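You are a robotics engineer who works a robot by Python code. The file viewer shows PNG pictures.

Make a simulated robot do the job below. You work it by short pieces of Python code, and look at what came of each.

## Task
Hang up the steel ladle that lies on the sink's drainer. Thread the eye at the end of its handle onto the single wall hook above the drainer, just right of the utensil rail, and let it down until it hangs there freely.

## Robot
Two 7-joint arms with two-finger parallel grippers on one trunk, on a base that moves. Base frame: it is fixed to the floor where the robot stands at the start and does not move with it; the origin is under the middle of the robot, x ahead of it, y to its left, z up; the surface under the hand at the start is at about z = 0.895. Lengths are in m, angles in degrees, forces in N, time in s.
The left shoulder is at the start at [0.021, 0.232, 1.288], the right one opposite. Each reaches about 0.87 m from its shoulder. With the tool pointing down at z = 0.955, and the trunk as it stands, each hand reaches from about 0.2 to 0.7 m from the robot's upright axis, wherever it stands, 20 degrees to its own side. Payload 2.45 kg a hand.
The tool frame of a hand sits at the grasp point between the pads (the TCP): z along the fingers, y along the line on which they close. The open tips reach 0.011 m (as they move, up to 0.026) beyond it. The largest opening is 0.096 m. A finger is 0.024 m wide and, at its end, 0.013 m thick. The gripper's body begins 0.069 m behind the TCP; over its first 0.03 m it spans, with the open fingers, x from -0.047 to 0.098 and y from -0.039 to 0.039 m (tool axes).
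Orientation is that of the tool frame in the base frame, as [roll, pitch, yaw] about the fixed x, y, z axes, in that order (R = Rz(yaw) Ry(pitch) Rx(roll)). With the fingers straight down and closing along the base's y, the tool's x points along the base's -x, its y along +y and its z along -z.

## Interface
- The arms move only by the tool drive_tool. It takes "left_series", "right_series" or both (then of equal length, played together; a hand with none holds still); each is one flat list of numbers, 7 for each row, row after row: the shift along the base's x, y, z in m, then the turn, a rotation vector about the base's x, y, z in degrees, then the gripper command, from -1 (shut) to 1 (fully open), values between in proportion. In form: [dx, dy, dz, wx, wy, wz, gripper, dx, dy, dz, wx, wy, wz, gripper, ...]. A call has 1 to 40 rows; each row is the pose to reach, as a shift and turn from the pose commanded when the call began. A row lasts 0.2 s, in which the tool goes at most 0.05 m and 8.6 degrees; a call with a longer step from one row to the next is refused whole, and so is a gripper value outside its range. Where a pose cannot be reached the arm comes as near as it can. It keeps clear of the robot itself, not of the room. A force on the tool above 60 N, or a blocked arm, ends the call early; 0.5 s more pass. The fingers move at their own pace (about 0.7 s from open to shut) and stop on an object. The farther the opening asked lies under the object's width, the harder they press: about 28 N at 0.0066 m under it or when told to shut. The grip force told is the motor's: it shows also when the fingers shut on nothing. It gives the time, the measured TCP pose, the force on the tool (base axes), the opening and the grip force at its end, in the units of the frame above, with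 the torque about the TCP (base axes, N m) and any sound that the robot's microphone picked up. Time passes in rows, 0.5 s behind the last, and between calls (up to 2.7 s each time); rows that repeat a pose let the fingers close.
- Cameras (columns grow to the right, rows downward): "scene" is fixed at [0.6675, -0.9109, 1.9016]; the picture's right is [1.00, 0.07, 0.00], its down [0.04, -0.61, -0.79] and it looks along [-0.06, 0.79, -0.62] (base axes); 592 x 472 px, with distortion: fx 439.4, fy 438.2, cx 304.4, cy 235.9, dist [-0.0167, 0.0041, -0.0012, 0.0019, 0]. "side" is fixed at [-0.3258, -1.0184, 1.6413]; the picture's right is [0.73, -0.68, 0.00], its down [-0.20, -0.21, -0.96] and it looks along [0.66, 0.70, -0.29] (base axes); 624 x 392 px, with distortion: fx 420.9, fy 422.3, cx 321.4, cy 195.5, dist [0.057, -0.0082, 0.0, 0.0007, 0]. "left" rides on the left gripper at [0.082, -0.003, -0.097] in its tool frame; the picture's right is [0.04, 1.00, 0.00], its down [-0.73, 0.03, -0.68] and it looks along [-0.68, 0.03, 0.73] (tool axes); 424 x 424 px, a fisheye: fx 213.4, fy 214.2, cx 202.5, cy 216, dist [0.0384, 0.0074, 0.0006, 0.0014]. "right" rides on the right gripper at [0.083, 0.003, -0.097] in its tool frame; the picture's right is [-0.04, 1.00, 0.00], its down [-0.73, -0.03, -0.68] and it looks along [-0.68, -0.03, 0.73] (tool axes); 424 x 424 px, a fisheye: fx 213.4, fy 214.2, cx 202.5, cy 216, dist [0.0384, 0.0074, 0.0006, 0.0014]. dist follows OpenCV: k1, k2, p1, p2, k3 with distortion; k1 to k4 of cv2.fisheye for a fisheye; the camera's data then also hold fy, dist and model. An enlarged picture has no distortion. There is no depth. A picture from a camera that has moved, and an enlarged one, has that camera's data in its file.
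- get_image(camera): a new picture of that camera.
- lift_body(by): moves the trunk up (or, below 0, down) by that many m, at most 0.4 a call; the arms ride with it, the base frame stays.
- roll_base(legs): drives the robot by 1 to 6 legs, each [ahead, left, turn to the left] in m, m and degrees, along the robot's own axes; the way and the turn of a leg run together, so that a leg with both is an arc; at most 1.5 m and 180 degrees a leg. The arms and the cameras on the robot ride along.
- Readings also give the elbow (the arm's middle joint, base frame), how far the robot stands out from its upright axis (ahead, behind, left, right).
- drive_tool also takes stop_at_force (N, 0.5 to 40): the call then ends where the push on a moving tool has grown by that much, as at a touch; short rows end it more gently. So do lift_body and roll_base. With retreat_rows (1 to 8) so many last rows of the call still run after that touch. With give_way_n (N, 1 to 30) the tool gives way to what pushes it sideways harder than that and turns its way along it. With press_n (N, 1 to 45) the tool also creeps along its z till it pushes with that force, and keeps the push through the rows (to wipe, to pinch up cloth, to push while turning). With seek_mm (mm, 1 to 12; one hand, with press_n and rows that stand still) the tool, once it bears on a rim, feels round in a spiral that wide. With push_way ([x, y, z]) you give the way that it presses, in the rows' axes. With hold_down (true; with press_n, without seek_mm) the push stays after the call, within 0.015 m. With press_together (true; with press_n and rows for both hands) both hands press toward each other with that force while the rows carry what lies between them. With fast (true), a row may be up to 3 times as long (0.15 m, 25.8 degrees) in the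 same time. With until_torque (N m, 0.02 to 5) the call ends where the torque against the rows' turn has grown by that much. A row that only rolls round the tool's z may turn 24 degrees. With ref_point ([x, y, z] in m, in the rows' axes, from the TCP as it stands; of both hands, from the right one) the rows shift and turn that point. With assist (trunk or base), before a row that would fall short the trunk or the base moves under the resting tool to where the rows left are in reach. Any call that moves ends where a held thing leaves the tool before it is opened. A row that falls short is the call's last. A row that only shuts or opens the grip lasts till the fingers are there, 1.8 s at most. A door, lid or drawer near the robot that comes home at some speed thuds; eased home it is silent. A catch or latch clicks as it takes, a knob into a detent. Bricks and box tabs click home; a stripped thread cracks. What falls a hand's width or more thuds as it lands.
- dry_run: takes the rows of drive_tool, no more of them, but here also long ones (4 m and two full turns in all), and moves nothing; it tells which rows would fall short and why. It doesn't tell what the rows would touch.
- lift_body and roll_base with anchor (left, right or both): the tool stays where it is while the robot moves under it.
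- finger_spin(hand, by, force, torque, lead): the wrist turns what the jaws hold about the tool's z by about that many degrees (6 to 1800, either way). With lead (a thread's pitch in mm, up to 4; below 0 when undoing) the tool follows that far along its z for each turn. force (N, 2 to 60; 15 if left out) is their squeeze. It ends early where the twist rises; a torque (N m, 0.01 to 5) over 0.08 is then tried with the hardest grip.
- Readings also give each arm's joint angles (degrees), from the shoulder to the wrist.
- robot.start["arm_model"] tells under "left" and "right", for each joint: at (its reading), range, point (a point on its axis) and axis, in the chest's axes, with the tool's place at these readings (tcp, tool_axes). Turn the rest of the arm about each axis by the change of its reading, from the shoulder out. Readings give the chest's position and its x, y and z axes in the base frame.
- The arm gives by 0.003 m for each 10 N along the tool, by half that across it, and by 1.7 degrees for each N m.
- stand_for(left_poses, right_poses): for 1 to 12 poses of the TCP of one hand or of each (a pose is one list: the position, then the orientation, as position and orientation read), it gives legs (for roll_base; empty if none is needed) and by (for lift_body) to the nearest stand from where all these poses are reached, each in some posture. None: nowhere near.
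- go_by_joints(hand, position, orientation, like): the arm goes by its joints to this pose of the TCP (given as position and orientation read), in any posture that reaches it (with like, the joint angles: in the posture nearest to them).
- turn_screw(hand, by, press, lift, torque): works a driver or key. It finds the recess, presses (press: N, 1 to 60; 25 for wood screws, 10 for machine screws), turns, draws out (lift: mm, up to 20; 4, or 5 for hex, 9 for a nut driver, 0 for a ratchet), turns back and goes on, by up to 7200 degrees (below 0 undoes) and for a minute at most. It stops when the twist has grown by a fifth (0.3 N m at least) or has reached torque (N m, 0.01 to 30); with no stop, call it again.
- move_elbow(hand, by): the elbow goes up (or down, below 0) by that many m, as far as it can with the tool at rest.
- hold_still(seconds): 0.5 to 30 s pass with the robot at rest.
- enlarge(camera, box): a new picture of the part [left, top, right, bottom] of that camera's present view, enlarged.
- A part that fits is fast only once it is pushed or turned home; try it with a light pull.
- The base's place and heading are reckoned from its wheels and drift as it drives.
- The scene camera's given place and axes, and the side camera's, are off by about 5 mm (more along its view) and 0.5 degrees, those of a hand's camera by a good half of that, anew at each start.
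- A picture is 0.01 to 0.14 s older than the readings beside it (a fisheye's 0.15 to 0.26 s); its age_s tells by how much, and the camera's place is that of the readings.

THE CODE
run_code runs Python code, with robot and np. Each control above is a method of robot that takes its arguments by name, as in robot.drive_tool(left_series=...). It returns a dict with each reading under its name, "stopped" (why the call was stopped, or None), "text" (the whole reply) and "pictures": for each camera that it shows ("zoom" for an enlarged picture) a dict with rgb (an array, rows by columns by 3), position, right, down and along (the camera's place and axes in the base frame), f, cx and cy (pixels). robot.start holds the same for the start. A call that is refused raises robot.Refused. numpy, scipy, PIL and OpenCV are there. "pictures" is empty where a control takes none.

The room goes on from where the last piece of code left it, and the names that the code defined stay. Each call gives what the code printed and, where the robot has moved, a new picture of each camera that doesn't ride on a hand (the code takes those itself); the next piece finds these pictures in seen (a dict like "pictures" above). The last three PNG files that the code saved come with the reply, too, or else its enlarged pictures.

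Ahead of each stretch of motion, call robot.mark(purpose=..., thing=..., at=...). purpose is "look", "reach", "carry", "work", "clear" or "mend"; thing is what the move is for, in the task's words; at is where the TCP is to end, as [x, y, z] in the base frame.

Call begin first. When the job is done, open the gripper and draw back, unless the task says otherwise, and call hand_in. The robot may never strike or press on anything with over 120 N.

Request:
begin()

```text
The code runs in /workdir/runs/start0.
time: 0.0
left_position: [0.3139, 0.0057, 1.568]
left_orientation: [180.0, 0.0, 180.0]
left_force: [-0.9, -0.1, 0.7]
left_torque: [-0.01, -0.01, 0.0]
left_opening: 0.096
left_gripper_force: 0.0
left_joint angles: [165.3, 1.3, -122.9, 56.8, -14.7, 115.0, -130.3]
left_elbow: [0.1261, 0.2137, 1.6157]
right_position: [0.3973, -0.3388, 0.9987]
right_orientation: [-180.0, -0.1, 180.0]
right_force: [0.0, 0.7, 0.8]
right_torque: [0.02, 0.01, -0.02]
right_opening: 0.0959
right_gripper_force: 0.1
right_joint angles: [38.1, 63.3, -41.1, 117.5, 71.1, -99.3, 43.0]
right_elbow: [0.1435, -0.5289, 1.164]
trunk travel left (down, up): [-0.455, 0.111]
robot x, y, heading: [0.0019, -0.0012, 0.3]
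stands out: [0.45, 0.275, 0.298, 0.613]
chest position: [0.0047, -0.0033, 1.2874]
chest axes: [[1.0, 0.0, -0.0088], [0.0, 1.0, 0.0025], [0.0088, -0.0025, 1.0]]
at 0 s; pictures: scene, side
```

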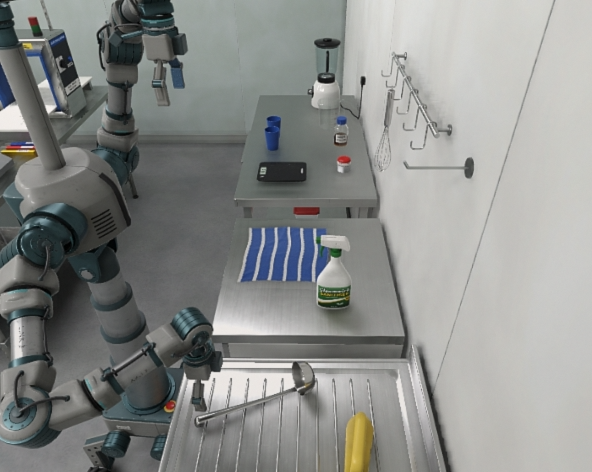

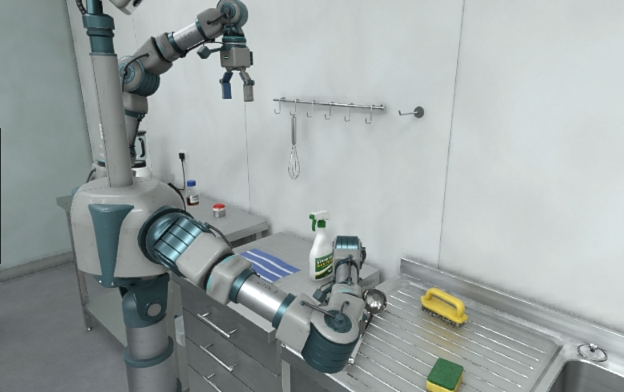

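```python
from PIL import Image
import cv2, json
print(robot.start.keys())
print(robot.start['arm_model'])
def save(p,n): Image.fromarray(p['rgb']).save(n)
z1=robot.enlarge(camera='scene',box=[180,340,340,460])
print(z1['text']); 
z1=z1['pictures']['zoom']; print({k:v for k,v in z1.items() if k!='rgb'}, z1['rgb'].shape)
z2=robot.enlarge(camera='scene',box=[390,130,490,200])['pictures']['zoom']
z3=robot.enlarge(camera='side',box=[380,85,445,135])['pictures']['zoom']
save(z1,'z1.png');save(z2,'z2.png');save(z3,'z3.png')
```

```text
dict_keys(['stopped', 'text', 'time', 'left_position', 'left_orientation', 'left_force', 'left_torque', 'left_opening', 'left_gripper_force', 'left_joint angles', 'left_elbow', 'right_position', 'right_orientation', 'right_force', 'right_torque', 'right_opening', 'right_gripper_force', 'right_joint angles', 'right_elbow', 'trunk travel left (down, up)', 'robot x, y, heading', 'stands out', 'chest position', 'chest axes', 'pictures', 'arm_model'])
{'left': {'at': [165.3, 1.26, -122.86, 56.82, -14.73, 115.02, -130.26], 'range': [[-66.0, 170.0], [-23.0, 147.0], [-147.0, 147.0], [2.0, 144.0], [-164.0, 164.0], [-115.0, 115.0], [-172.0, 172.0]], 'point': [[0.0166, 0.1646, 0.0008], [0.0166, 0.2356, 0.0007], [0.0425, 0.2381, 0.1003], [0.119, 0.2184, 0.3292], [0.1754, 0.1631, 0.3996], [0.3006, 0.0145, 0.4927], [0.3012, 0.0142, 0.4377]], 'axis': [[0.0, -1.0, 0.0025], [-0.9679, 0.0006, 0.2513], [-0.2512, -0.0244, -0.9676], [0.81, 0.5419, -0.224], [-0.5809, 0.6898, -0.4321], [0.7632, 0.6462, 0.0054], [-0.0107, 0.0042, 0.9999]], 'slides': [False, False, False, False, False, False, False], 'tcp': [0.3028, 0.0136, 0.2861], 'tool_axes': [[-0.9999, 0.0001, -0.0107], [0.0001, 1.0, -0.0042], [0.0107, -0.0042, -0.9999]]}, 'right': {'at': [38.09, 63.28, -41.09, 117.47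, 71.12, -99.29, 43.03], 'range': [[-66.0, 170.0], [-23.0, 147.0], [-147.0, 147.0], [2.0, 144.0], [-164.0, 164.0], [-115.0, 115.0], [-172.0, 172.0]], 'point': [[0.0166, -0.1582, 0.0016], [0.0166, -0.2292, 0.0018], [0.0453, -0.3213, -0.0343], [0.1412, -0.5271, -0.1185], [0.235, -0.4787, -0.1111], [0.39, -0.3334, -0.0753], [0.3905, -0.3336, -0.1303]], 'axis': [[0.0, -1.0, 0.0025], [-0.7855, -0.0015, -0.6189], [0.2782, -0.8941, -0.3509], [0.0995, -0.3365, 0.9364], [0.7193, 0.6746, 0.166], [0.6828, -0.7306, 0.0105], [0.0105, -0.0046, -0.9999]], 'slides': [False, False, False, False, False, False, False], 'tcp': [0.3921, -0.3343, -0.2819], 'tool_axes': [[-0.9999, -0.0006, -0.0104], [-0.0006, 1.0, -0.0046], [0.0105, -0.0046, -0.9999]]}}
3.67 times; it has an f, cx and cy of its own
{'position': array([ 0.6675, -0.9109,  1.9016]), 'right': array([0.9974, 0.072 , 0.    ]), 'down': array([ 0.0443, -0.6136, -0.7884]), 'along': array([-0.0568,  0.7864, -0.6152]), 'f': 1613.7, 'cx': 461.3, 'cy': -370.2, 'age_s': 0.035} (476, 592, 3)
at 0 s; pictures: z1.png, z2.png, z3.png
```

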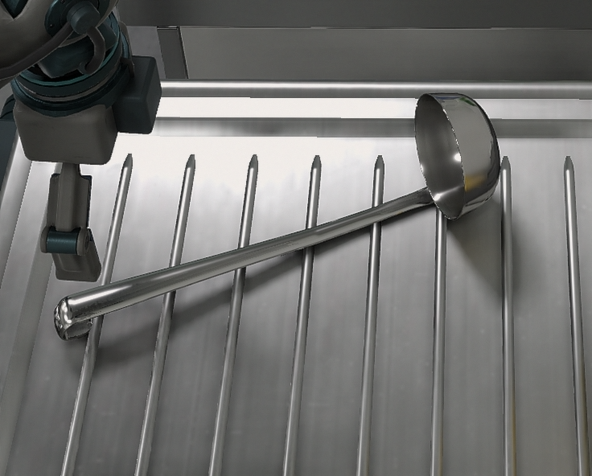

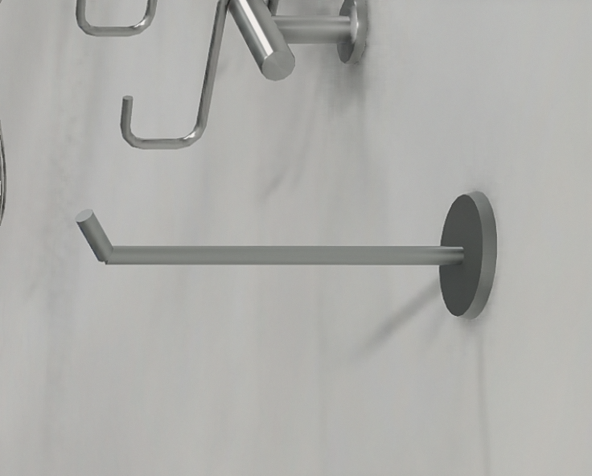

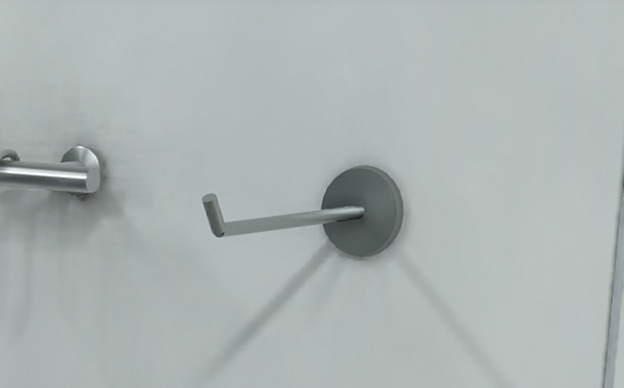

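```python
z4=robot.enlarge(camera='scene',box=[180,400,240,445])['pictures']['zoom']
r0=robot.get_image(camera='right')['pictures']['right']
l0=robot.get_image(camera='left')['pictures']['left']
print({k:v for k,v in r0.items() if k!='rgb'})
save(z4,'z4.png')
def saveup(p,n,s=2): Image.fromarray(p['rgb']).resize((p['rgb'].shape[1]*s,p['rgb'].shape[0]*s),Image.LANCZOS).save(n)
saveup(r0,'r0.png');saveup(l0,'l0.png')
def ray(p,u,v):
    fy=p.get('fy',p['f'])
    if 'dist' in p and p.get('dist') is not None:
        K=np.array([[p['f'],0,p['cx']],[0,fy,p['cy']],[0,0,1.]])
        pts=np.array([[[u,v]]],float)
        if 'fish' in str(p.get('model')):
            x,y=cv2.fisheye.undistortPoints(pts,K,np.array(p['dist'],float))[0,0]
        else:
            x,y=cv2.undistortPoints(pts,K,np.array(p['dist'],float))[0,0]
    else:
        x=(u-p['cx'])/p['f'];y=(v-p['cy'])/fy
    d=np.array(p['along'])+x*np.array(p['right'])+y*np.array(p['down'])
    return np.array(p['position']),d/np.linalg.norm(d)
def tri(*rs):
    A=np.zeros((3,3));b=np.zeros(3)
    for o,d in rs:
        M=np.eye(3)-np.outer(d,d);A+=M;b+=M@o
    x=np.linalg.solve(A,b)
    return x,[float(np.linalg.norm(np.cross(x-o,d))) for o,d in rs]
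def onz(r,z):
    o,d=r; return o+d*(z-o[2])/d[2]
def proj(p,X):
    X=np.atleast_2d(X)-np.array(p['position'])
    c=np.stack([X@np.array(p['right']),X@np.array(p['down']),X@np.array(p['along'])],1)
    fy=p.get('fy',p['f'])
    K=np.array([[p['f'],0,p['cx']],[0,fy,p['cy']],[0,0,1.]])
    if p.get('dist') is not None:
        if 'fish' in str(p.get('model')):
            return cv2.fisheye.projectPoints(c[None],np.zeros(3),np.zeros(3),K,np.array(p['dist'],float))[0][0]
        return cv2.projectPoints(c,np.zeros(3),np.zeros(3),K,np.array(p['dist'],float))[0][:,0]
    return np.stack([p['cx']+p['f']*c[:,0]/c[:,2],p['cy']+fy*c[:,1]/c[:,2]],1)
np.set_printoptions(precision=4,suppress=True)
print('tip',tri(ray(z2,84,215),ray(z3,209,198)))
print('bend',tri(ray(z2,107,256),ray(z3,220,230)))
print('base',tri(ray(z2,462,256),ray(z3,361,211)))
```

```text
{'position': array([ 0.315 , -0.3353,  1.095 ]), 'right': array([4.010e-02, 9.992e-01, 4.000e-04]), 'down': array([ 0.7338, -0.0298,  0.6787]), 'along': array([ 0.6781, -0.027 , -0.7344]), 'f': 213.4, 'cx': 202.5, 'cy': 216.0, 'fy': 214.2, 'dist': array([0.0384, 0.0074, 0.0006, 0.0014]), 'model': 'fisheye', 'age_s': 0.21}
tip (array([ 0.7983, -0.1827,  1.5136]), [0.0021457999210483733, 0.0021457999210482076])
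bend (array([ 0.8073, -0.1826,  1.4997]), [0.001954224330644751, 0.0019542243306450726])
base (array([ 0.9177, -0.1759,  1.5   ]), [0.002384768357243831, 0.0023847683572432053])
at 0 s; pictures: z4.png, r0.png, l0.png
```

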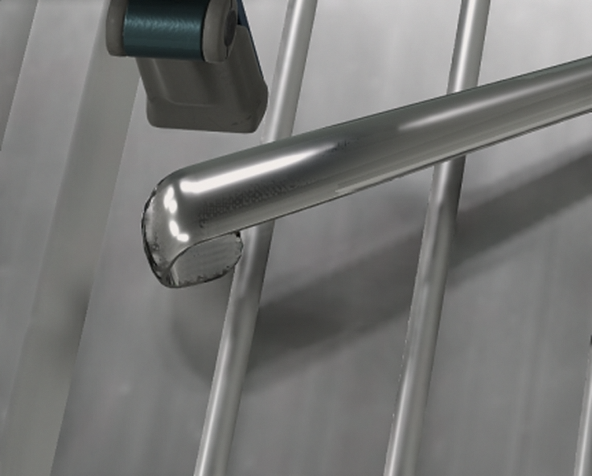

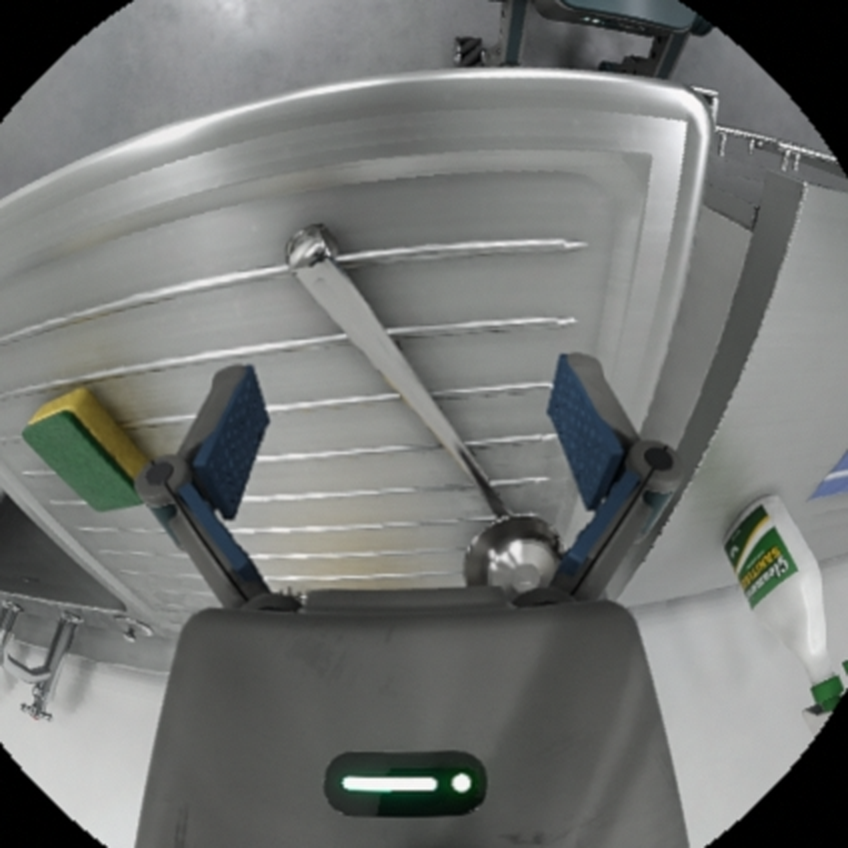

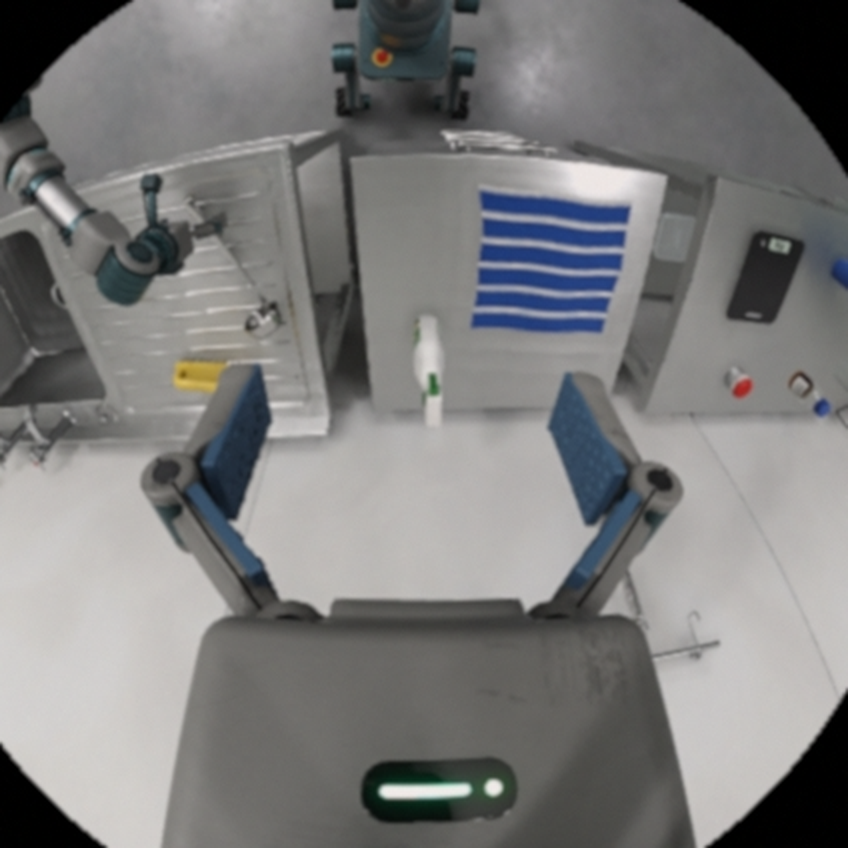

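```python
z5=robot.enlarge(camera='right',box=[125,95,195,165])['pictures']['zoom']
z6=robot.enlarge(camera='right',box=[120,100,320,310])['pictures']['zoom']
z7=robot.enlarge(camera='left',box=[75,85,165,175])['pictures']['zoom']
for z in (z5,z6,z7): print({k:v for k,v in z.items() if k!='rgb'})
saveup(z5,'z5.png');saveup(z6,'z6.png');saveup(z7,'z7.png')
```

```text
{'position': array([ 0.315 , -0.3353,  1.095 ]), 'right': array([0.0401, 0.9992, 0.0004]), 'down': array([ 0.7338, -0.0298,  0.6787]), 'along': array([ 0.6781, -0.027 , -0.7344]), 'f': 1035.0, 'cx': 447.3, 'cy': 674.7, 'age_s': 0.21}
{'position': array([ 0.315 , -0.3353,  1.095 ]), 'right': array([0.0401, 0.9992, 0.0004]), 'down': array([ 0.7338, -0.0298,  0.6787]), 'along': array([ 0.6781, -0.027 , -0.7344]), 'f': 361.4, 'cx': 171.2, 'cy': 237.8, 'age_s': 0.21}
{'position': array([0.2304, 0.0014, 1.665 ]), 'right': array([-0.0393,  0.9992, -0.0005]), 'down': array([0.7336, 0.0291, 0.6789]), 'along': array([ 0.6785,  0.0263, -0.7341]), 'f': 723.3, 'cx': 552.8, 'cy': 565.0, 'age_s': 0.187}
at 0 s; pictures: z5.png, z6.png, z7.png
```

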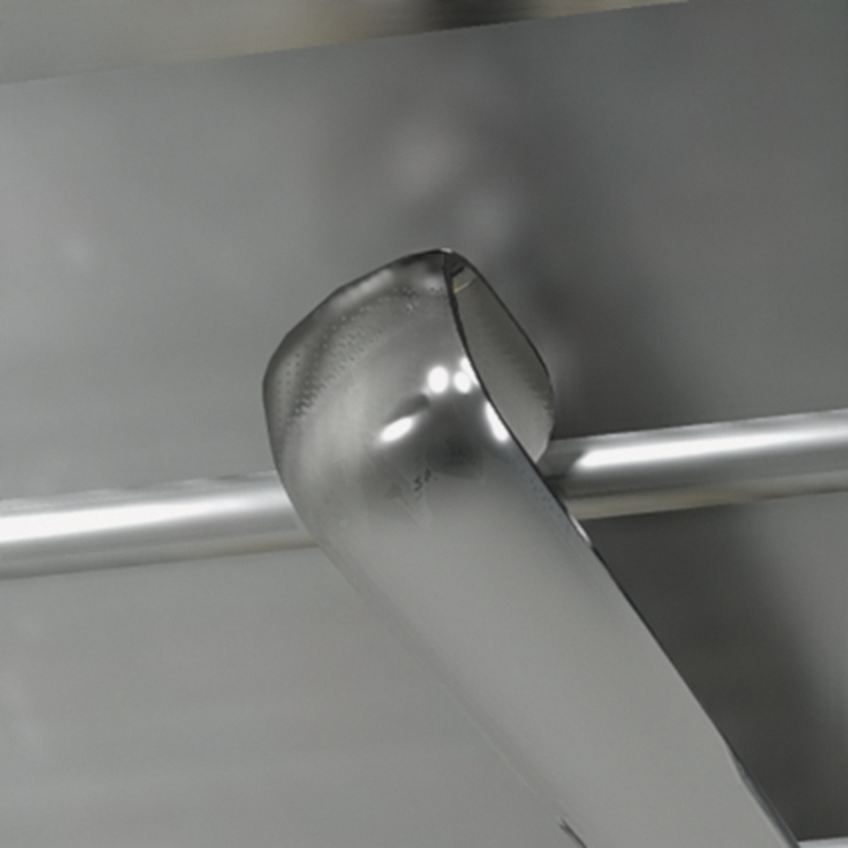

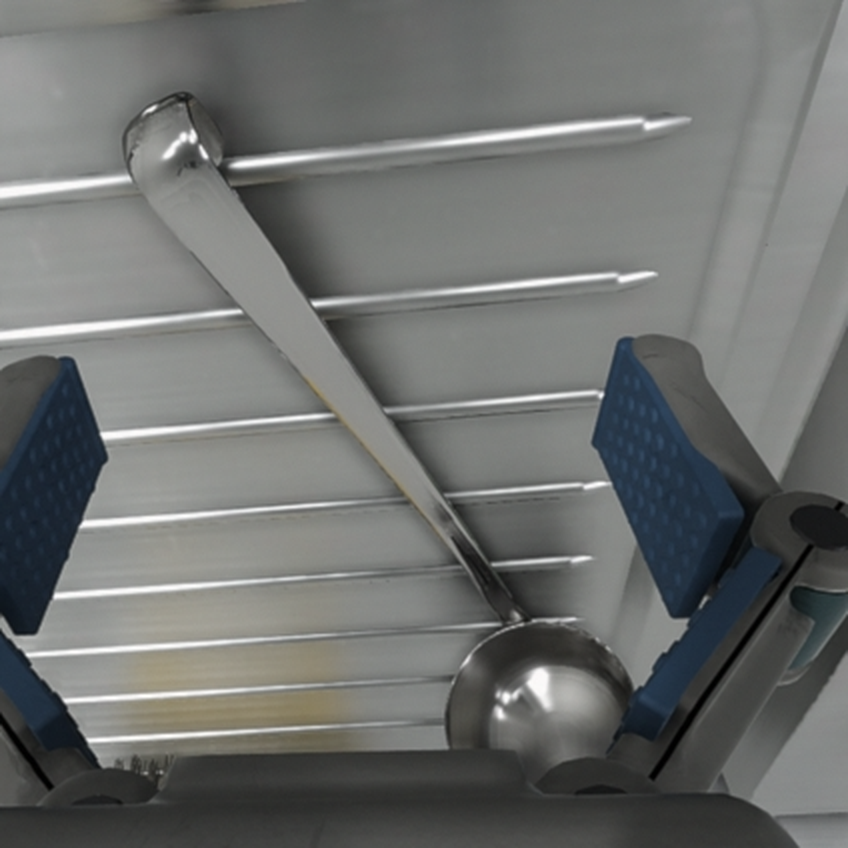

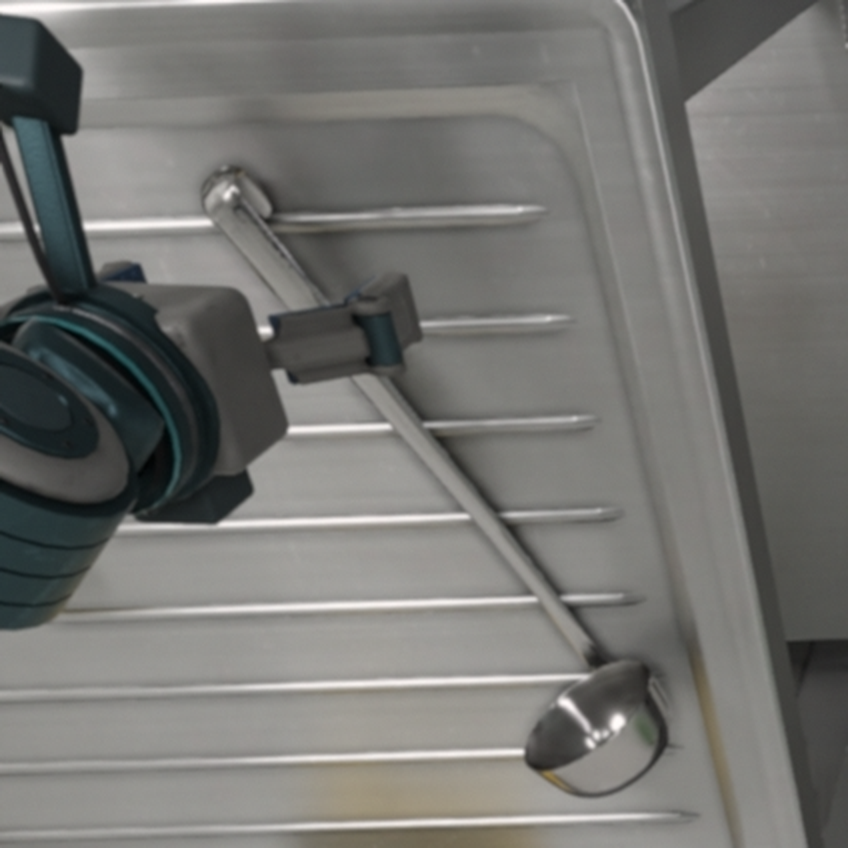

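```python
h=lambda u,v:((u+.5)/2-.5,(v+.5)/2-.5)
A=[(129,154),(192,154),(254,155),(317,155),(380,155)]
B=[(691,119),(658,273),None,(610,485),(593,559)]
C=[(547,210),(572,319),(597,421),(621,513),(642,599)]
for a,b,c in zip(A,B,C):
    rs=[ray(z1,*a),ray(z7,*h(*c))]+([ray(z6,*h(*b))] if b else [])
    print('rib',tri(*rs), tri(*rs[:2])[0], tri(rs[0],rs[-1])[0])
print('junction',tri(ray(z1,428,197),ray(z6,*h(513,620)),ray(z7,*h(595,660))))
print('curl',tri(ray(z4,150,225),ray(z5,*h(350,300)),ray(z7,*h(215,175))))
z8=robot.enlarge(camera='left',box=[130,0,270,110])['pictures']['zoom']
z9=robot.enlarge(camera='scene',box=[50,330,230,472])['pictures']['zoom']
z10=robot.enlarge(camera='side',box=[290,270,410,370])['pictures']['zoom']
saveup(z8,'z8.png');saveup(z9,'z9.png');saveup(z10,'z10.png')
for n,uv in dict(sinkcorner=(290,140),sinkedge=(100,188),cab1=(352,157),cab2=(665,175)).items():
    print(n,onz(ray(l0,*h(*uv)),0.9))
for n,uv in dict(w1=(342,115),w2=(463,117),b1=(335,60),b2=(475,65)).items():
    print(n,onz(ray(l0,*h(*uv)),0.04))
```

```text
rib (array([ 0.3798, -0.2481,  0.8933]), [0.0010160173611379393, 0.0012245675701204866, 0.0019914838743208354]) [ 0.3807 -0.2489  0.8935] [ 0.3795 -0.2452  0.8886]
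rib (array([ 0.4243, -0.2454,  0.893 ]), [0.0013913559560151626, 0.0019196933018792708, 0.0026195615763314082]) [ 0.4255 -0.2465  0.8944] [ 0.4245 -0.242   0.888 ]
rib (array([ 0.4705, -0.2439,  0.8945]), [1.5722689500214848e-06, 1.5722689500122532e-06]) [ 0.4705 -0.2439  0.8945] [ 0.4705 -0.2439  0.8945]
rib (array([ 0.5147, -0.2396,  0.8916]), [0.0008859367186893892, 0.002133112225762713, 0.002279957931681936]) [ 0.5154 -0.2404  0.8942] [ 0.5146 -0.2376  0.889 ]
rib (array([ 0.5601, -0.2368,  0.8911]), [0.0014038050852684806, 0.0024632576613064726, 0.0026059528661941996]) [ 0.5606 -0.2375  0.8948] [ 0.5598 -0.2349  0.8887]
junction (array([ 0.5968, -0.2684,  0.8937]), [0.0009639020323868953, 0.001649186005476571, 0.0016997686939338847])
curl (array([ 0.3674, -0.3835,  0.9129]), [0.0006408603847102676, 0.00286927112159584, 0.002541591509575708])
sinkcorner [ 0.2867 -0.1886  0.9   ]
sinkedge [ 0.3271 -0.5794  0.9   ]
cab1 [ 0.3193 -0.0846  0.9   ]
cab2 [0.2818 0.4767 0.9   ]
w1 [ 0.2675 -0.2154  0.04  ]
w2 [0.2595 0.1989 0.04  ]
b1 [ 0.0737 -0.2384  0.04  ]
b2 [0.0732 0.2248 0.04  ]
at 0 s; pictures: z8.png, z9.png, z10.png
```

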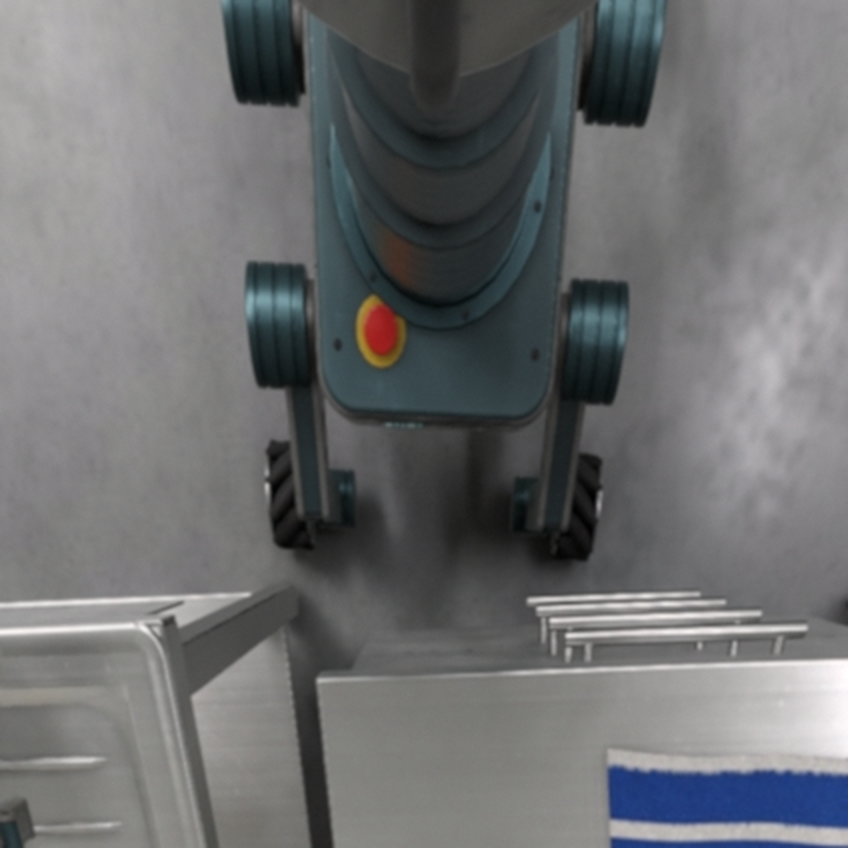

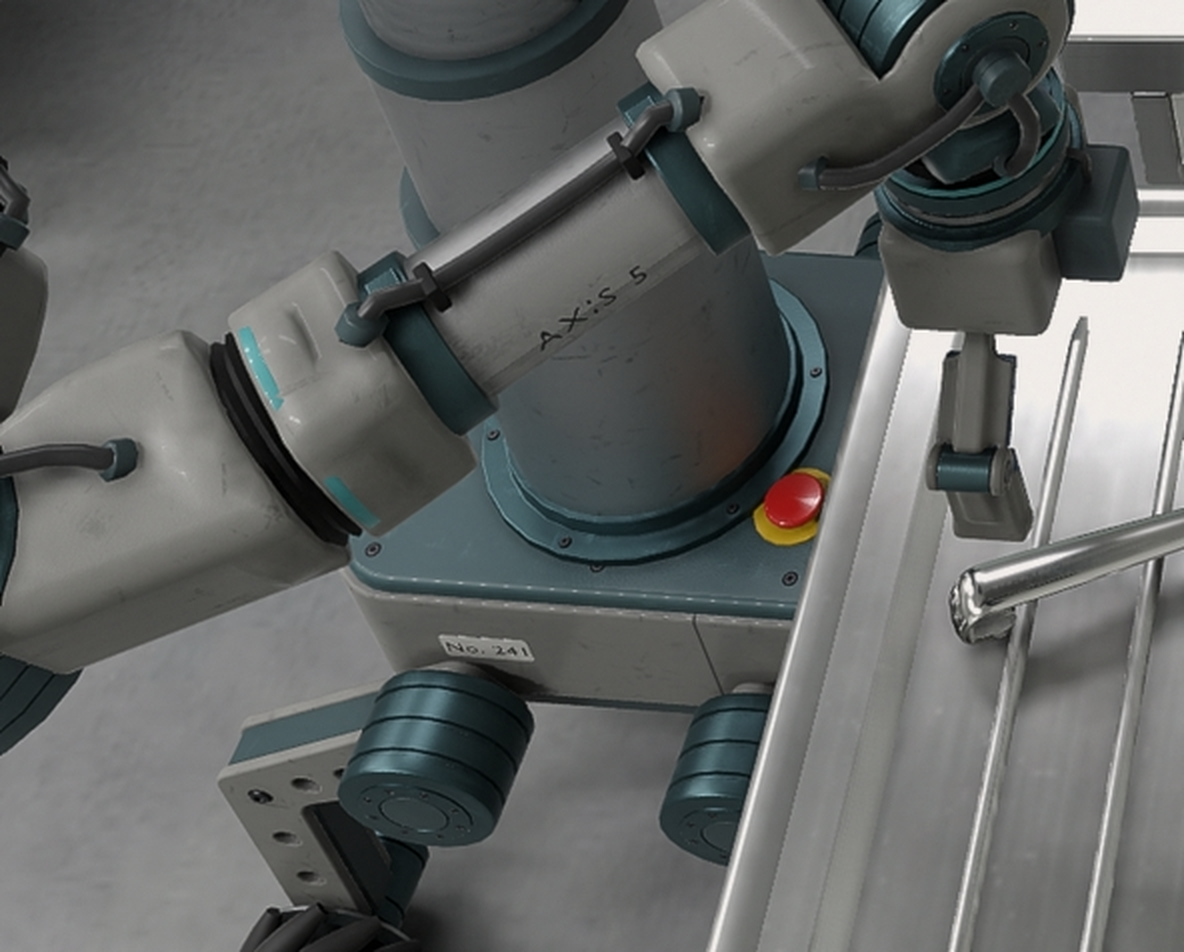

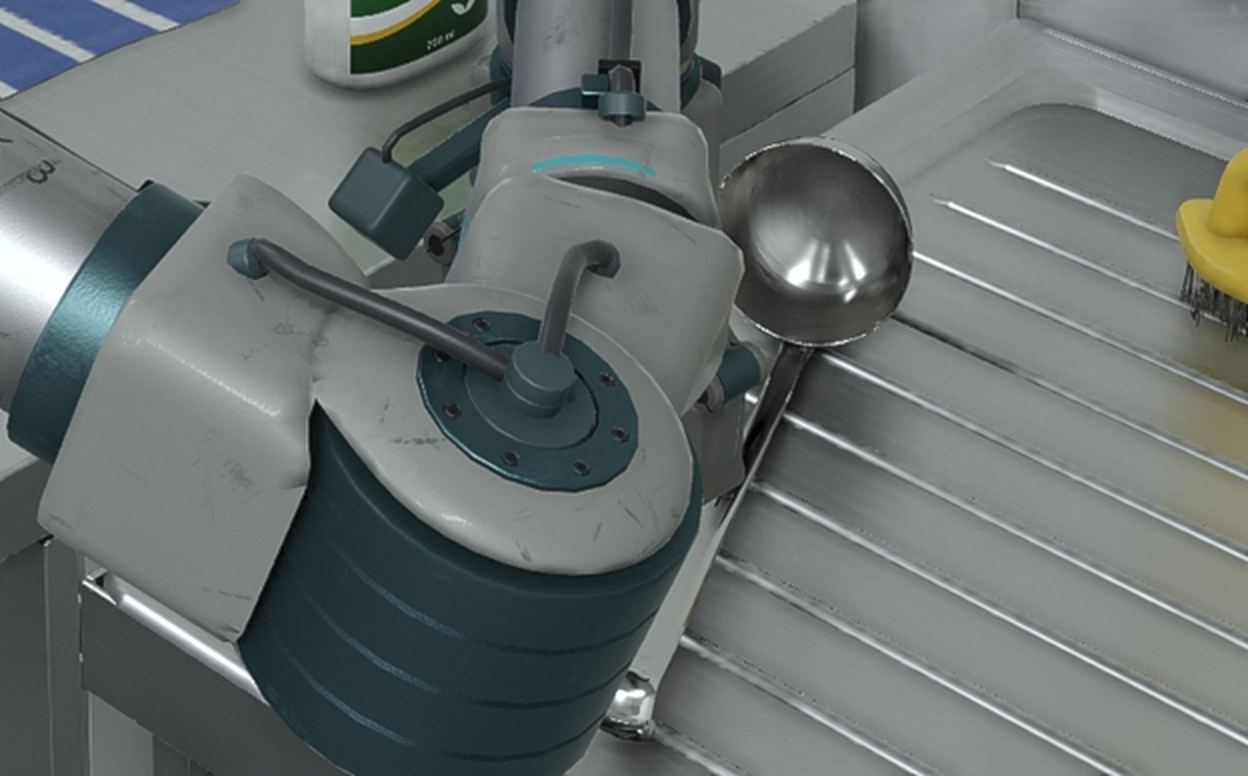

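```python
from scipy.spatial.transform import Rotation as Rot
from scipy.optimize import least_squares
ang=np.radians(3.7); n=np.array([np.cos(ang),np.sin(ang),0]); t=np.array([-np.sin(ang),np.cos(ang),0]); up=np.array([0,0,1.])
for nm,uv,z in [('wheelR',(265,490),0.07),('wheelL',(602,505),0.07),('frontR',(275,547),0.07),('frontL',(585,559),0.07),('hipR',(248,320),0.27),('hipL',(627,335),0.27),('leg',(297,585),0.0),('legtop',(176,617),0.88),('shelf',(250,594),0.2),('edge',(0,630),0.9),('edge2',(0,603),0.2),('cab',(318,675),0.85),('cabfoot',(370,635),0.0),('handle',(566,632),0.75),('handle_low',(528,597),0.2)]:
    p=onz(ray(z8,*h(*uv)),z); print(nm,p,round(p@n,3),round(p@t,3))
def eul(R): return list(Rot.from_matrix(R).as_euler('xyz',degrees=True))
Rh=np.column_stack([up,n,t]); print(np.linalg.det(Rh),eul(Rh))
hook_bend=np.array([0.8073,-0.1826,1.4997])
P1=hook_bend+0.035*n-0.01*t-0.09*up; P0=hook_bend-0.05*n-0.01*t-0.075*up
r=robot.stand_for(right_poses=[list(P0)+eul(Rh),list(P1)+eul(Rh)]); print(r['text'])
r=robot.stand_for(right_poses=[[0.46,-0.335,0.91,180,0,-153],list(P0)+eul(Rh),list(P1)+eul(Rh)]); print(r['text'])
```

```text
wheelR [ 0.2174 -0.2365  0.07  ] 0.202 -0.25
wheelL [0.2143 0.2197 0.07  ] 0.228 0.205
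frontR [ 0.2747 -0.2283  0.07  ] 0.259 -0.246
frontL [0.2702 0.2051 0.07  ] 0.283 0.187
hipR [ 0.0869 -0.2117  0.27  ] 0.073 -0.217
hipL [0.0815 0.1969 0.27  ] 0.094 0.191
leg [ 0.3179 -0.2095  0.    ] 0.304 -0.23
legtop [ 0.2926 -0.1858  0.88  ] 0.28 -0.204
shelf [ 0.3189 -0.2467  0.2   ] 0.302 -0.267
edge [ 0.3031 -0.3059  0.9   ] 0.283 -0.325
edge2 [ 0.3411 -0.5783  0.2   ] 0.303 -0.599
cab [ 0.3259 -0.0896  0.85  ] 0.319 -0.11
cabfoot [ 0.3725 -0.102   0.    ] 0.365 -0.126
handle [0.3    0.1094 0.75  ] 0.306 0.09
handle_low [0.3075 0.1192 0.2   ] 0.315 0.099
solution.py:74: UserWarning: Gimbal lock detected. Setting third angle to zero since it is not possible to uniquely determine all angles.
1.0 [np.float64(-86.29999999999997), np.float64(-90.0), np.float64(0.0)]
legs: [[0.075, -0.3, 0.0], [0.0, 0.0, 90.0]]
by: 0.1
legs: [[0.075, -0.3, 0.0], [0.0, 0.0, 90.0]]
by: 0.1
at 0 s; pictures: scene, side
```

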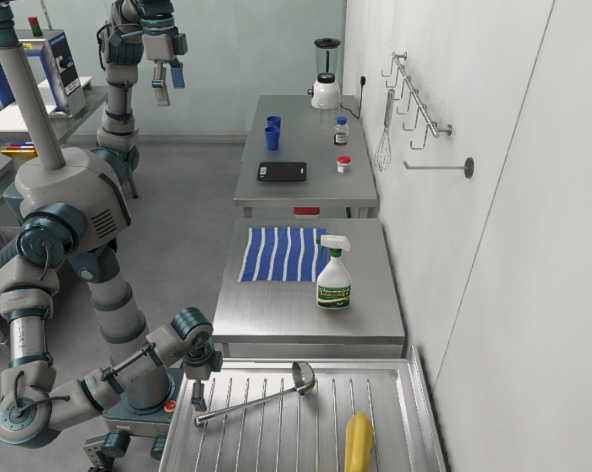

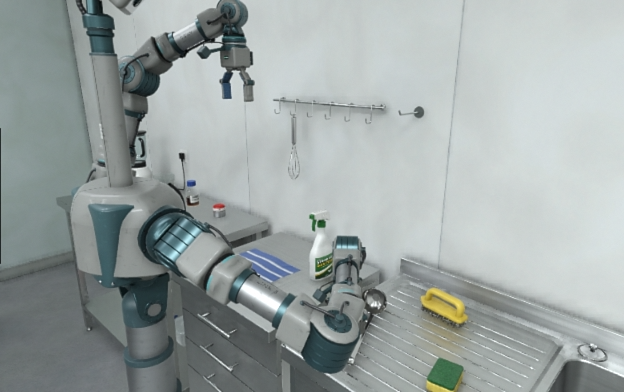

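```python
import warnings; warnings.filterwarnings('ignore')
AM=robot.start['arm_model']['right']
q_at=np.array(AM['at']); rng=np.array(AM['range']); PT=np.array(AM['point']); AX=np.array(AM['axis']); AX/=np.linalg.norm(AX,axis=1)[:,None]
def fk(q):
    R=np.eye(3);p=np.zeros(3);pts=[]
    for i in range(7):
        pts.append(R@PT[i]+p)
        Ri=Rot.from_rotvec(AX[i]*np.radians(q[i]-q_at[i])).as_matrix()
        p=p+R@(PT[i]-Ri@PT[i]);R=R@Ri
    return R@np.array(AM['tcp'])+p,R@np.array(AM['tool_axes']).T,np.array(pts)
def Rz(a): return Rot.from_euler('z',a,degrees=True).as_matrix()
def ik(P,R,base,q0,zc=1.2874,w=1e-5):
    Rc=Rz(base[2]);c=np.array([base[0],base[1],zc])
    Pl=Rc.T@(P-c);Rl=Rc.T@R
    def f(q):
        p,r,_=fk(q)
        return np.r_[p-Pl,0.2*Rot.from_matrix(r@Rl.T).as_rotvec(),w*(q-q0)]
    s=least_squares(f,np.clip(q0,rng[:,0]+1.1,rng[:,1]-1.1),bounds=(rng[:,0]+1,rng[:,1]-1))
    return s.x,np.linalg.norm(s.fun[:6]),(Rc@fk(s.x)[2].T).T+c
rs=np.random.RandomState(0)
for base in [(0.06,-0.3,93.7),(0.06,-0.4,93.7),(0.04,-0.35,90),(0.0,-0.35,75)]:
  for zc in (1.2874,1.38):
    print(base,zc)
    for k in range(5):
        q,e,pts=ik(P1,Rh,base,q_at if k==0 else rs.uniform(rng[:,0],rng[:,1])*0.7,zc)
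        print('  ',q.round(0),round(e,4),pts[3])
# handle edges in the right-camera zoom and the scene zoom
zA=robot.enlarge(camera='scene',box=[190,365,300,445])['pictures']['zoom']
zB=robot.enlarge(camera='right',box=[135,105,235,225])['pictures']['zoom']
saveup(zA,'zA.png');saveup(zB,'zB.png')
```

```text
(0.06, -0.3, 93.7) 1.2874
   [ 77. 138. -74.  63.   2.  73. -79.] 0.0 [ 0.5549 -0.4782  1.3479]
   [-61.  57. 128.  63. -56.  88. -50.] 0.0 [ 0.5973 -0.4054  1.2248]
   [135. 116. -48.  63. 106. -99. 135.] 0.0 [ 0.6116 -0.3559  1.2103]
   [ 92. 134. -65.  63. 159. -75. 114.] 0.0 [ 0.5688 -0.4678  1.2931]
   [ 143.  113.  -47.   63.   98. -104.  136.] 0.0 [ 0.6169 -0.3325  1.21  ]
(0.06, -0.3, 93.7) 1.38
   [ 86. 139. -87.  67.   2.  71. -89.] 0.0 [ 0.5518 -0.4891  1.4009]
   [-65.  45. 108.  67. -38.  78. -66.] 0.0 [ 0.5645 -0.4553  1.2967]
   [-65.  45. 108.  67. -38.  78. -66.] 0.0 [ 0.5645 -0.4553  1.2967]
   [ -65.   30.  104.  114.   86.  -35. -171.] 0.1536 [ 0.5013 -0.5141  1.2686]
   [-60.  46. 110.  67. -43.  81. -63.] 0.0 [ 0.5677 -0.4441  1.2841]
(0.06, -0.4, 93.7) 1.2874
   [ 73. 131. -72.  68.   3.  61. -80.] 0.0 [ 0.5781 -0.5416  1.3562]
   [ -65.   87.   69.    3. -163. -104.   92.] 0.1197 [ 0.6304 -0.3338  1.2837]
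   [  7.  70.  99.  68. -98. 104. -43.] 0.0 [ 0.6203 -0.3412  1.2034]
   [ 162.   49.   72.   68.  -65. -114.   70.] 0.0 [ 0.5629 -0.2979  1.484 ]
   [ -18.  130. -108.   68.  -65. -114.   70.] 0.0 [ 0.5629 -0.2979  1.484 ]
(0.06, -0.4, 93.7) 1.38
   [ 83. 131. -87.  72.   6.  59. -91.] 0.0 [ 0.5783 -0.5516  1.4096]
   [-38.  54. 102.  72. -63.  79. -54.] 0.0 [ 0.5907 -0.4623  1.2471]
   [ -0.  59. 102.  72. -94. 101. -49.] 0.0 [ 0.5968 -0.3547  1.2302]
   [ 162.   56.   78.   72.  109.  112. -123.] 0.0 [ 0.5838 -0.3035  1.5455]
   [ -8.  58. 102.  72.  92. -96. 131.] 0.0 [ 0.5958 -0.3764  1.2279]
(0.04, -0.35, 90) 1.2874
   [  36.   74.   86.   60.   68. -114.  131.] 0.0 [ 0.6079 -0.294   1.2392]
   [  36.   74.   86.   60.   68. -114.  131.] 0.0 [ 0.6079 -0.294   1.2392]
   [  6.  74. 100.  60. -97. 105. -47.] 0.0 [ 0.6072 -0.3316  1.2223]
   [-65.  64. 118.  60. -49.  79. -55.] 0.0 [ 0.5886 -0.456   1.248 ]
   [-65.  64. 118.  60. -49.  79. -55.] 0.0 [ 0.5886 -0.4559  1.248 ]
(0.04, -0.35, 90) 1.38
   [  21.   64.   99.   64.   71. -114.  125.] 0.0 [ 0.5914 -0.2937  1.2662]
   [-64.  55. 100.  64. -35.  72. -68.] 0.0 [ 0.5681 -0.49    1.312 ]
   [  69.   94.   71.    3.   41. -110.   94.] 0.0498 [ 0.6091 -0.3815  1.4122]
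   [ -65.   84.   56.    3. -163. -107.   89.] 0.0656 [ 0.6133 -0.3354  1.3628]
   [ -65.   40.   95.  110.   80.  -26. -171.] 0.1405 [ 0.5147 -0.5536  1.2817]
(0.0, -0.35, 75) 1.2874
   [ 61.  92. -29.  39. 150. -76. 111.] 0.0 [ 0.5618 -0.4662  1.3112]
   [ 119.   53.   83.   39.  -22. -113.   93.] 0.0 [ 0.5491 -0.3182  1.3815]
   [ -50.  107.   35.    3. -163.  -95.  100.] 0.0136 [ 0.5647 -0.3736  1.3477]
   [ 102.   56.   67.   39.   12. -114.  105.] 0.0 [ 0.5575 -0.3139  1.3376]
   [ 38.  95. -17.  39. 161. -74. 107.] 0.0 [ 0.559  -0.473   1.3256]
(0.0, -0.35, 75) 1.38
   [ 34.  66.  52.  46.  93. -93. 117.] 0.0 [ 0.5592 -0.3976  1.2954]
   [ 54.  99. -61.  46.   9.  70. -91.] 0.0 [ 0.5536 -0.4952  1.4103]
   [ 34.  66.  52.  46.  94. -93. 117.] 0.0 [ 0.5592 -0.3988  1.2954]
   [  57.   59.   63.   46. -119.  106.  -67.] 0.0 [ 0.5588 -0.34    1.3115]
   [ 21.  70.  48.  46. 108. -86. 115.] 0.0 [ 0.5589 -0.4265  1.3004]
at 0 s; pictures: zA.png, zB.png
```

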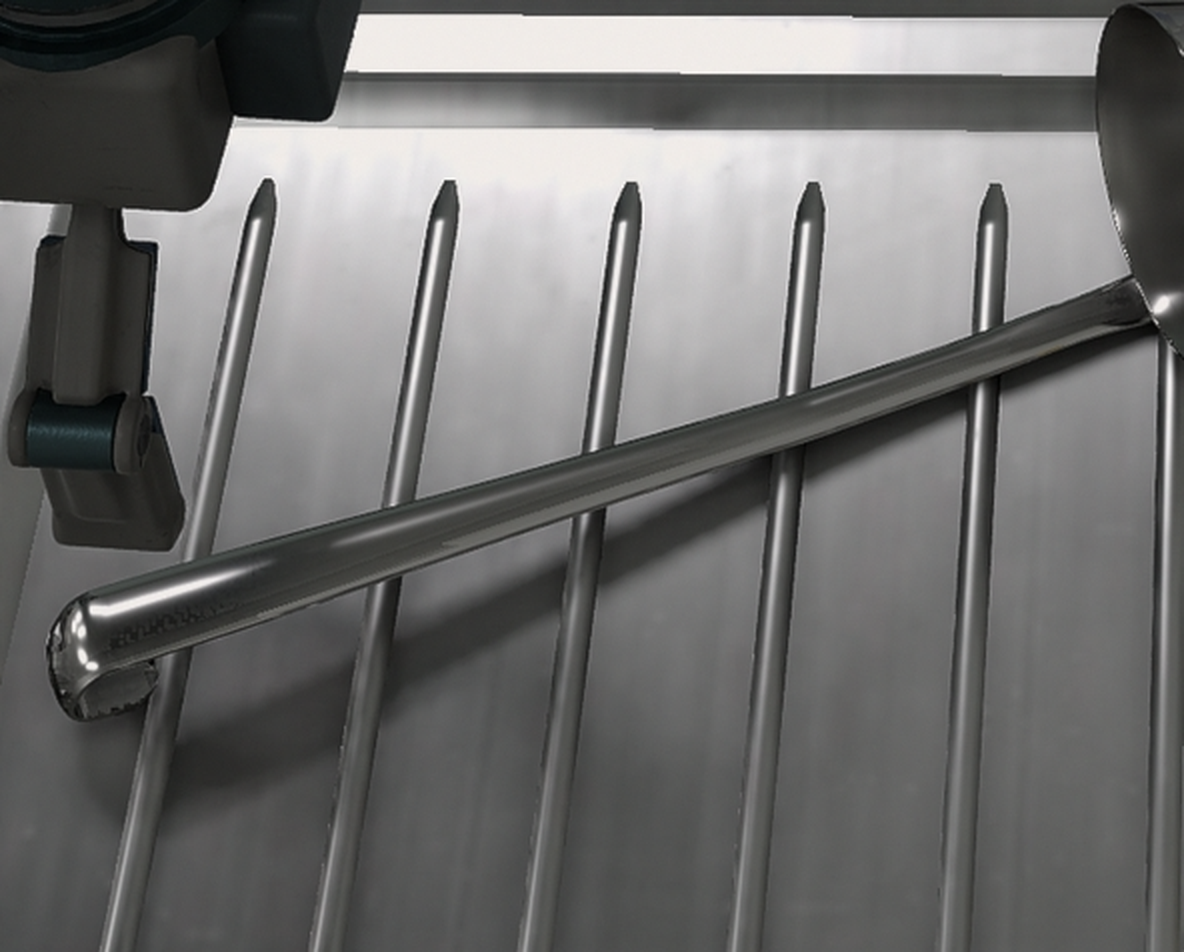

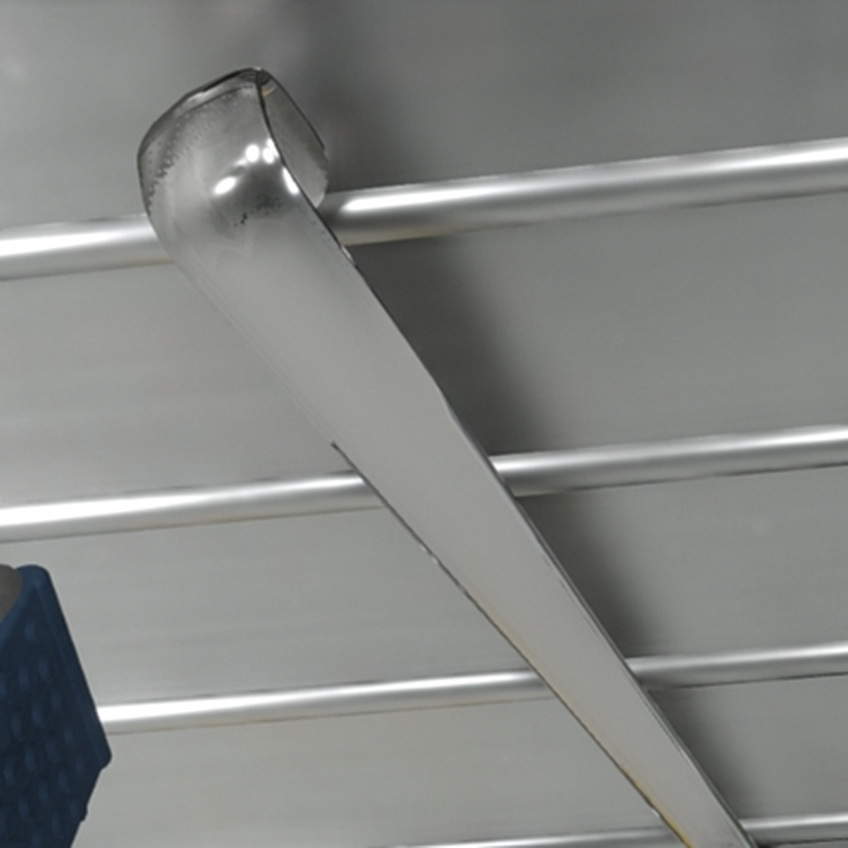

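```python
def poly(pts,N=400):
    pts=np.array(pts,float); s=np.r_[0,np.cumsum(np.linalg.norm(np.diff(pts,axis=0),axis=1))]
    ss=np.linspace(0,s[-1],N); return np.c_[np.interp(ss,s,pts[:,0]),np.interp(ss,s,pts[:,1])]
def match(r,p,pts):
    best=None
    for uv in poly(pts,900):
        x,e=tri(r,ray(p,*h(*uv)))
        if best is None or e[0]<best[1]: best=(x,e[0])
    return best
far=[(90,594),(186,563),(400,503),(600,448),(795,393),(990,330),(1130,277)]
near=[(100,677),(175,654),(385,579),(590,511),(790,447),(985,378),(1150,324)]
E1=np.array([match(ray(zB,*h(*uv)),zA,far)[0] for uv in [(318,210),(440,393),(500,475),(630,668),(745,830)]])
E2=np.array([match(ray(zB,*h(*uv)),zA,near)[0] for uv in [(175,262),(335,445),(430,552),(540,680),(665,825)]])
print(E1);print(E2)
# centre line using left camera too
mid=[(180,608),(392,541),(595,480),(792,420),(987,354),(1140,300)]
for uv in [(262,250),(390,405),(455,485),(520,565)]:
    print('L',match(ray(z7,*h(*uv)),zA,mid)[0])
for uv in [(246,236),(387,419),(465,513),(585,674),(705,828)]:
    print('R',match(ray(zB,*h(*uv)),zA,mid)[0])
# check of the scene camera against the near finger's tip
TCP=np.array(robot.start['right_position'])
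for dx in (-0.012,0.012):
    for dy in (-0.048,-0.061):
        print(dx,dy,proj(zA,TCP+[dx,dy,-0.011])*2)
```

```text
[[ 0.3779 -0.3681  0.9151]
 [ 0.4049 -0.355   0.9128]
 [ 0.42   -0.3474  0.9103]
 [ 0.4618 -0.3274  0.9051]
 [ 0.5095 -0.3038  0.8981]]
[[ 0.3837 -0.388   0.9154]
 [ 0.4132 -0.3716  0.9114]
 [ 0.4342 -0.3596  0.9088]
 [ 0.464  -0.3433  0.9049]
 [ 0.5069 -0.3201  0.8987]]
L [ 0.3965 -0.3728  0.9178]
L [ 0.4626 -0.3384  0.9091]
L [ 0.5011 -0.3188  0.9042]
L [ 0.5427 -0.2972  0.8996]
R [ 0.3875 -0.3749  0.9114]
R [ 0.4092 -0.3632  0.9119]
R [ 0.4271 -0.3534  0.909 ]
R [ 0.4631 -0.3353  0.9048]
R [ 0.5082 -0.312   0.8985]
-0.012 -0.048 [[ 77.4388 486.0109]]
-0.012 -0.061 [[ 60.9197 543.2735]]
0.012 -0.048 [[189.3775 493.5759]]
0.012 -0.061 [[174.0045 550.9973]]
at 0 s; pictures: none, as the robot has not moved
```

```python
def Rof(o): return Rot.from_euler('xyz',o,degrees=True).as_matrix()
cur_p=np.array(robot.start['right_position']); cur_R=Rof(robot.start['right_orientation'])
Rdown=np.diag([-1.,1,-1])
Rg=Rz(27.3)@Rdown; G=np.array([0.447,-0.3445,0.923])
def rows_from(poses,p0,R0):
    out=[]
    for p,R,g in poses:
        out+=list(np.array(p)-p0)+list(Rot.from_matrix(R@R0.T).as_rotvec(degrees=True))+[g]
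    return [float(x) for x in out]
Rh=Rot.from_rotvec(n*np.radians(5)).as_matrix()@np.column_stack([up,n,t])
P1=hook_bend+0.035*n-0.018*t-0.085*up; P0=P1-0.085*n+0.015*up
qg,e,_=ik(G,Rg,(0,0,0),q_at); print('grasp',qg.round(0),e)
ql,e,_=ik(G+[0,0,0.12],Rg,(0,0,0),qg); print('lift',ql.round(0),e)
for ct in (-0.4,-0.5,-0.58):
    c=0.035*n+ct*t; base=(c[0],c[1],93.7)
    for seed in ([0,55,65,70,115,-70,125],[-30,55,100,70,115,-75,125],[30,70,20,70,140,-70,115]):
        q,e,pts=ik(P1,Rh,base,np.array(seed,float)); q0,e0,_=ik(P0,Rh,base,q)
        print(ct,q.round(0),round(e,4),pts[3],q0.round(0))
sc=robot.start['pictures']['scene']
for uv in [(0,190),(106,88),(30,160)]: print(onz(ray(sc,*uv),0.88))
for uv in [(0,300),(0,470),(85,290)]: print(onz(ray(sc,*uv),0.0))
```

```text
grasp [ 40.  56. -49. 100.  64. -91.   7.] 1.7309138174099617e-06
lift [  50.   58.  -45.  106.   73. -104.   10.] 5.698297776645368e-07
-0.4 [-12.  67. 108.  69.  95. -94. 137.] 0.0 [ 0.6178 -0.3746  1.1885] [-10.  60. 106.  93.  98. -92. 153.]
-0.4 [-37.  63. 113.  69. 112. -82. 134.] 0.0 [ 0.6128 -0.4324  1.1943] [-36.  55. 112.  93. 112. -77. 149.]
-0.4 [  16.   70.   98.   69.   79. -105.  137.] 0.0 [ 0.6188 -0.3225  1.2015] [  18.   62.   96.   93.   84. -107.  154.]
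-0.5 [ -6.  67.  87.  70.  98. -80. 137.] 0.0 [ 0.6234 -0.4537  1.1861] [ -7.  60.  88.  94.  95. -78. 153.]
-0.5 [-32.  67.  96.  70. 114. -69. 134.] 0.0 [ 0.6259 -0.5027  1.2012] [-34.  59.  98.  94. 109. -63. 150.]
-0.5 [ 12.  67.  82.  70.  88. -87. 137.] 0.0 [ 0.6197 -0.4173  1.1848] [ 11.  59.  82.  94.  87. -88. 153.]
-0.58 [ -3.  70.  71.  67. 103. -67. 134.] 0.0 [ 0.6322 -0.5176  1.202 ] [ -6.  63.  75.  91.  95. -65. 152.]
-0.58 [-31.  73.  83.  67. 119. -58. 130.] 0.0 [ 0.6382 -0.5583  1.2245] [-35.  65.  87.  91. 109. -51. 149.]
-0.58 [ 12.  68.  66.  67.  94. -73. 135.] 0.0 [ 0.6268 -0.4906  1.1945] [  9.  61.  69.  91.  88. -73. 153.]
[-0.7915  0.6255  0.88  ]
[-0.8757  1.9137  0.88  ]
[-0.8149  0.9016  0.88  ]
[-1.2789  0.7637  0.    ]
[-0.6729 -0.1775  0.    ]
[-0.8066  0.8849  0.    ]
at 0 s; pictures: none, as the robot has not moved
```

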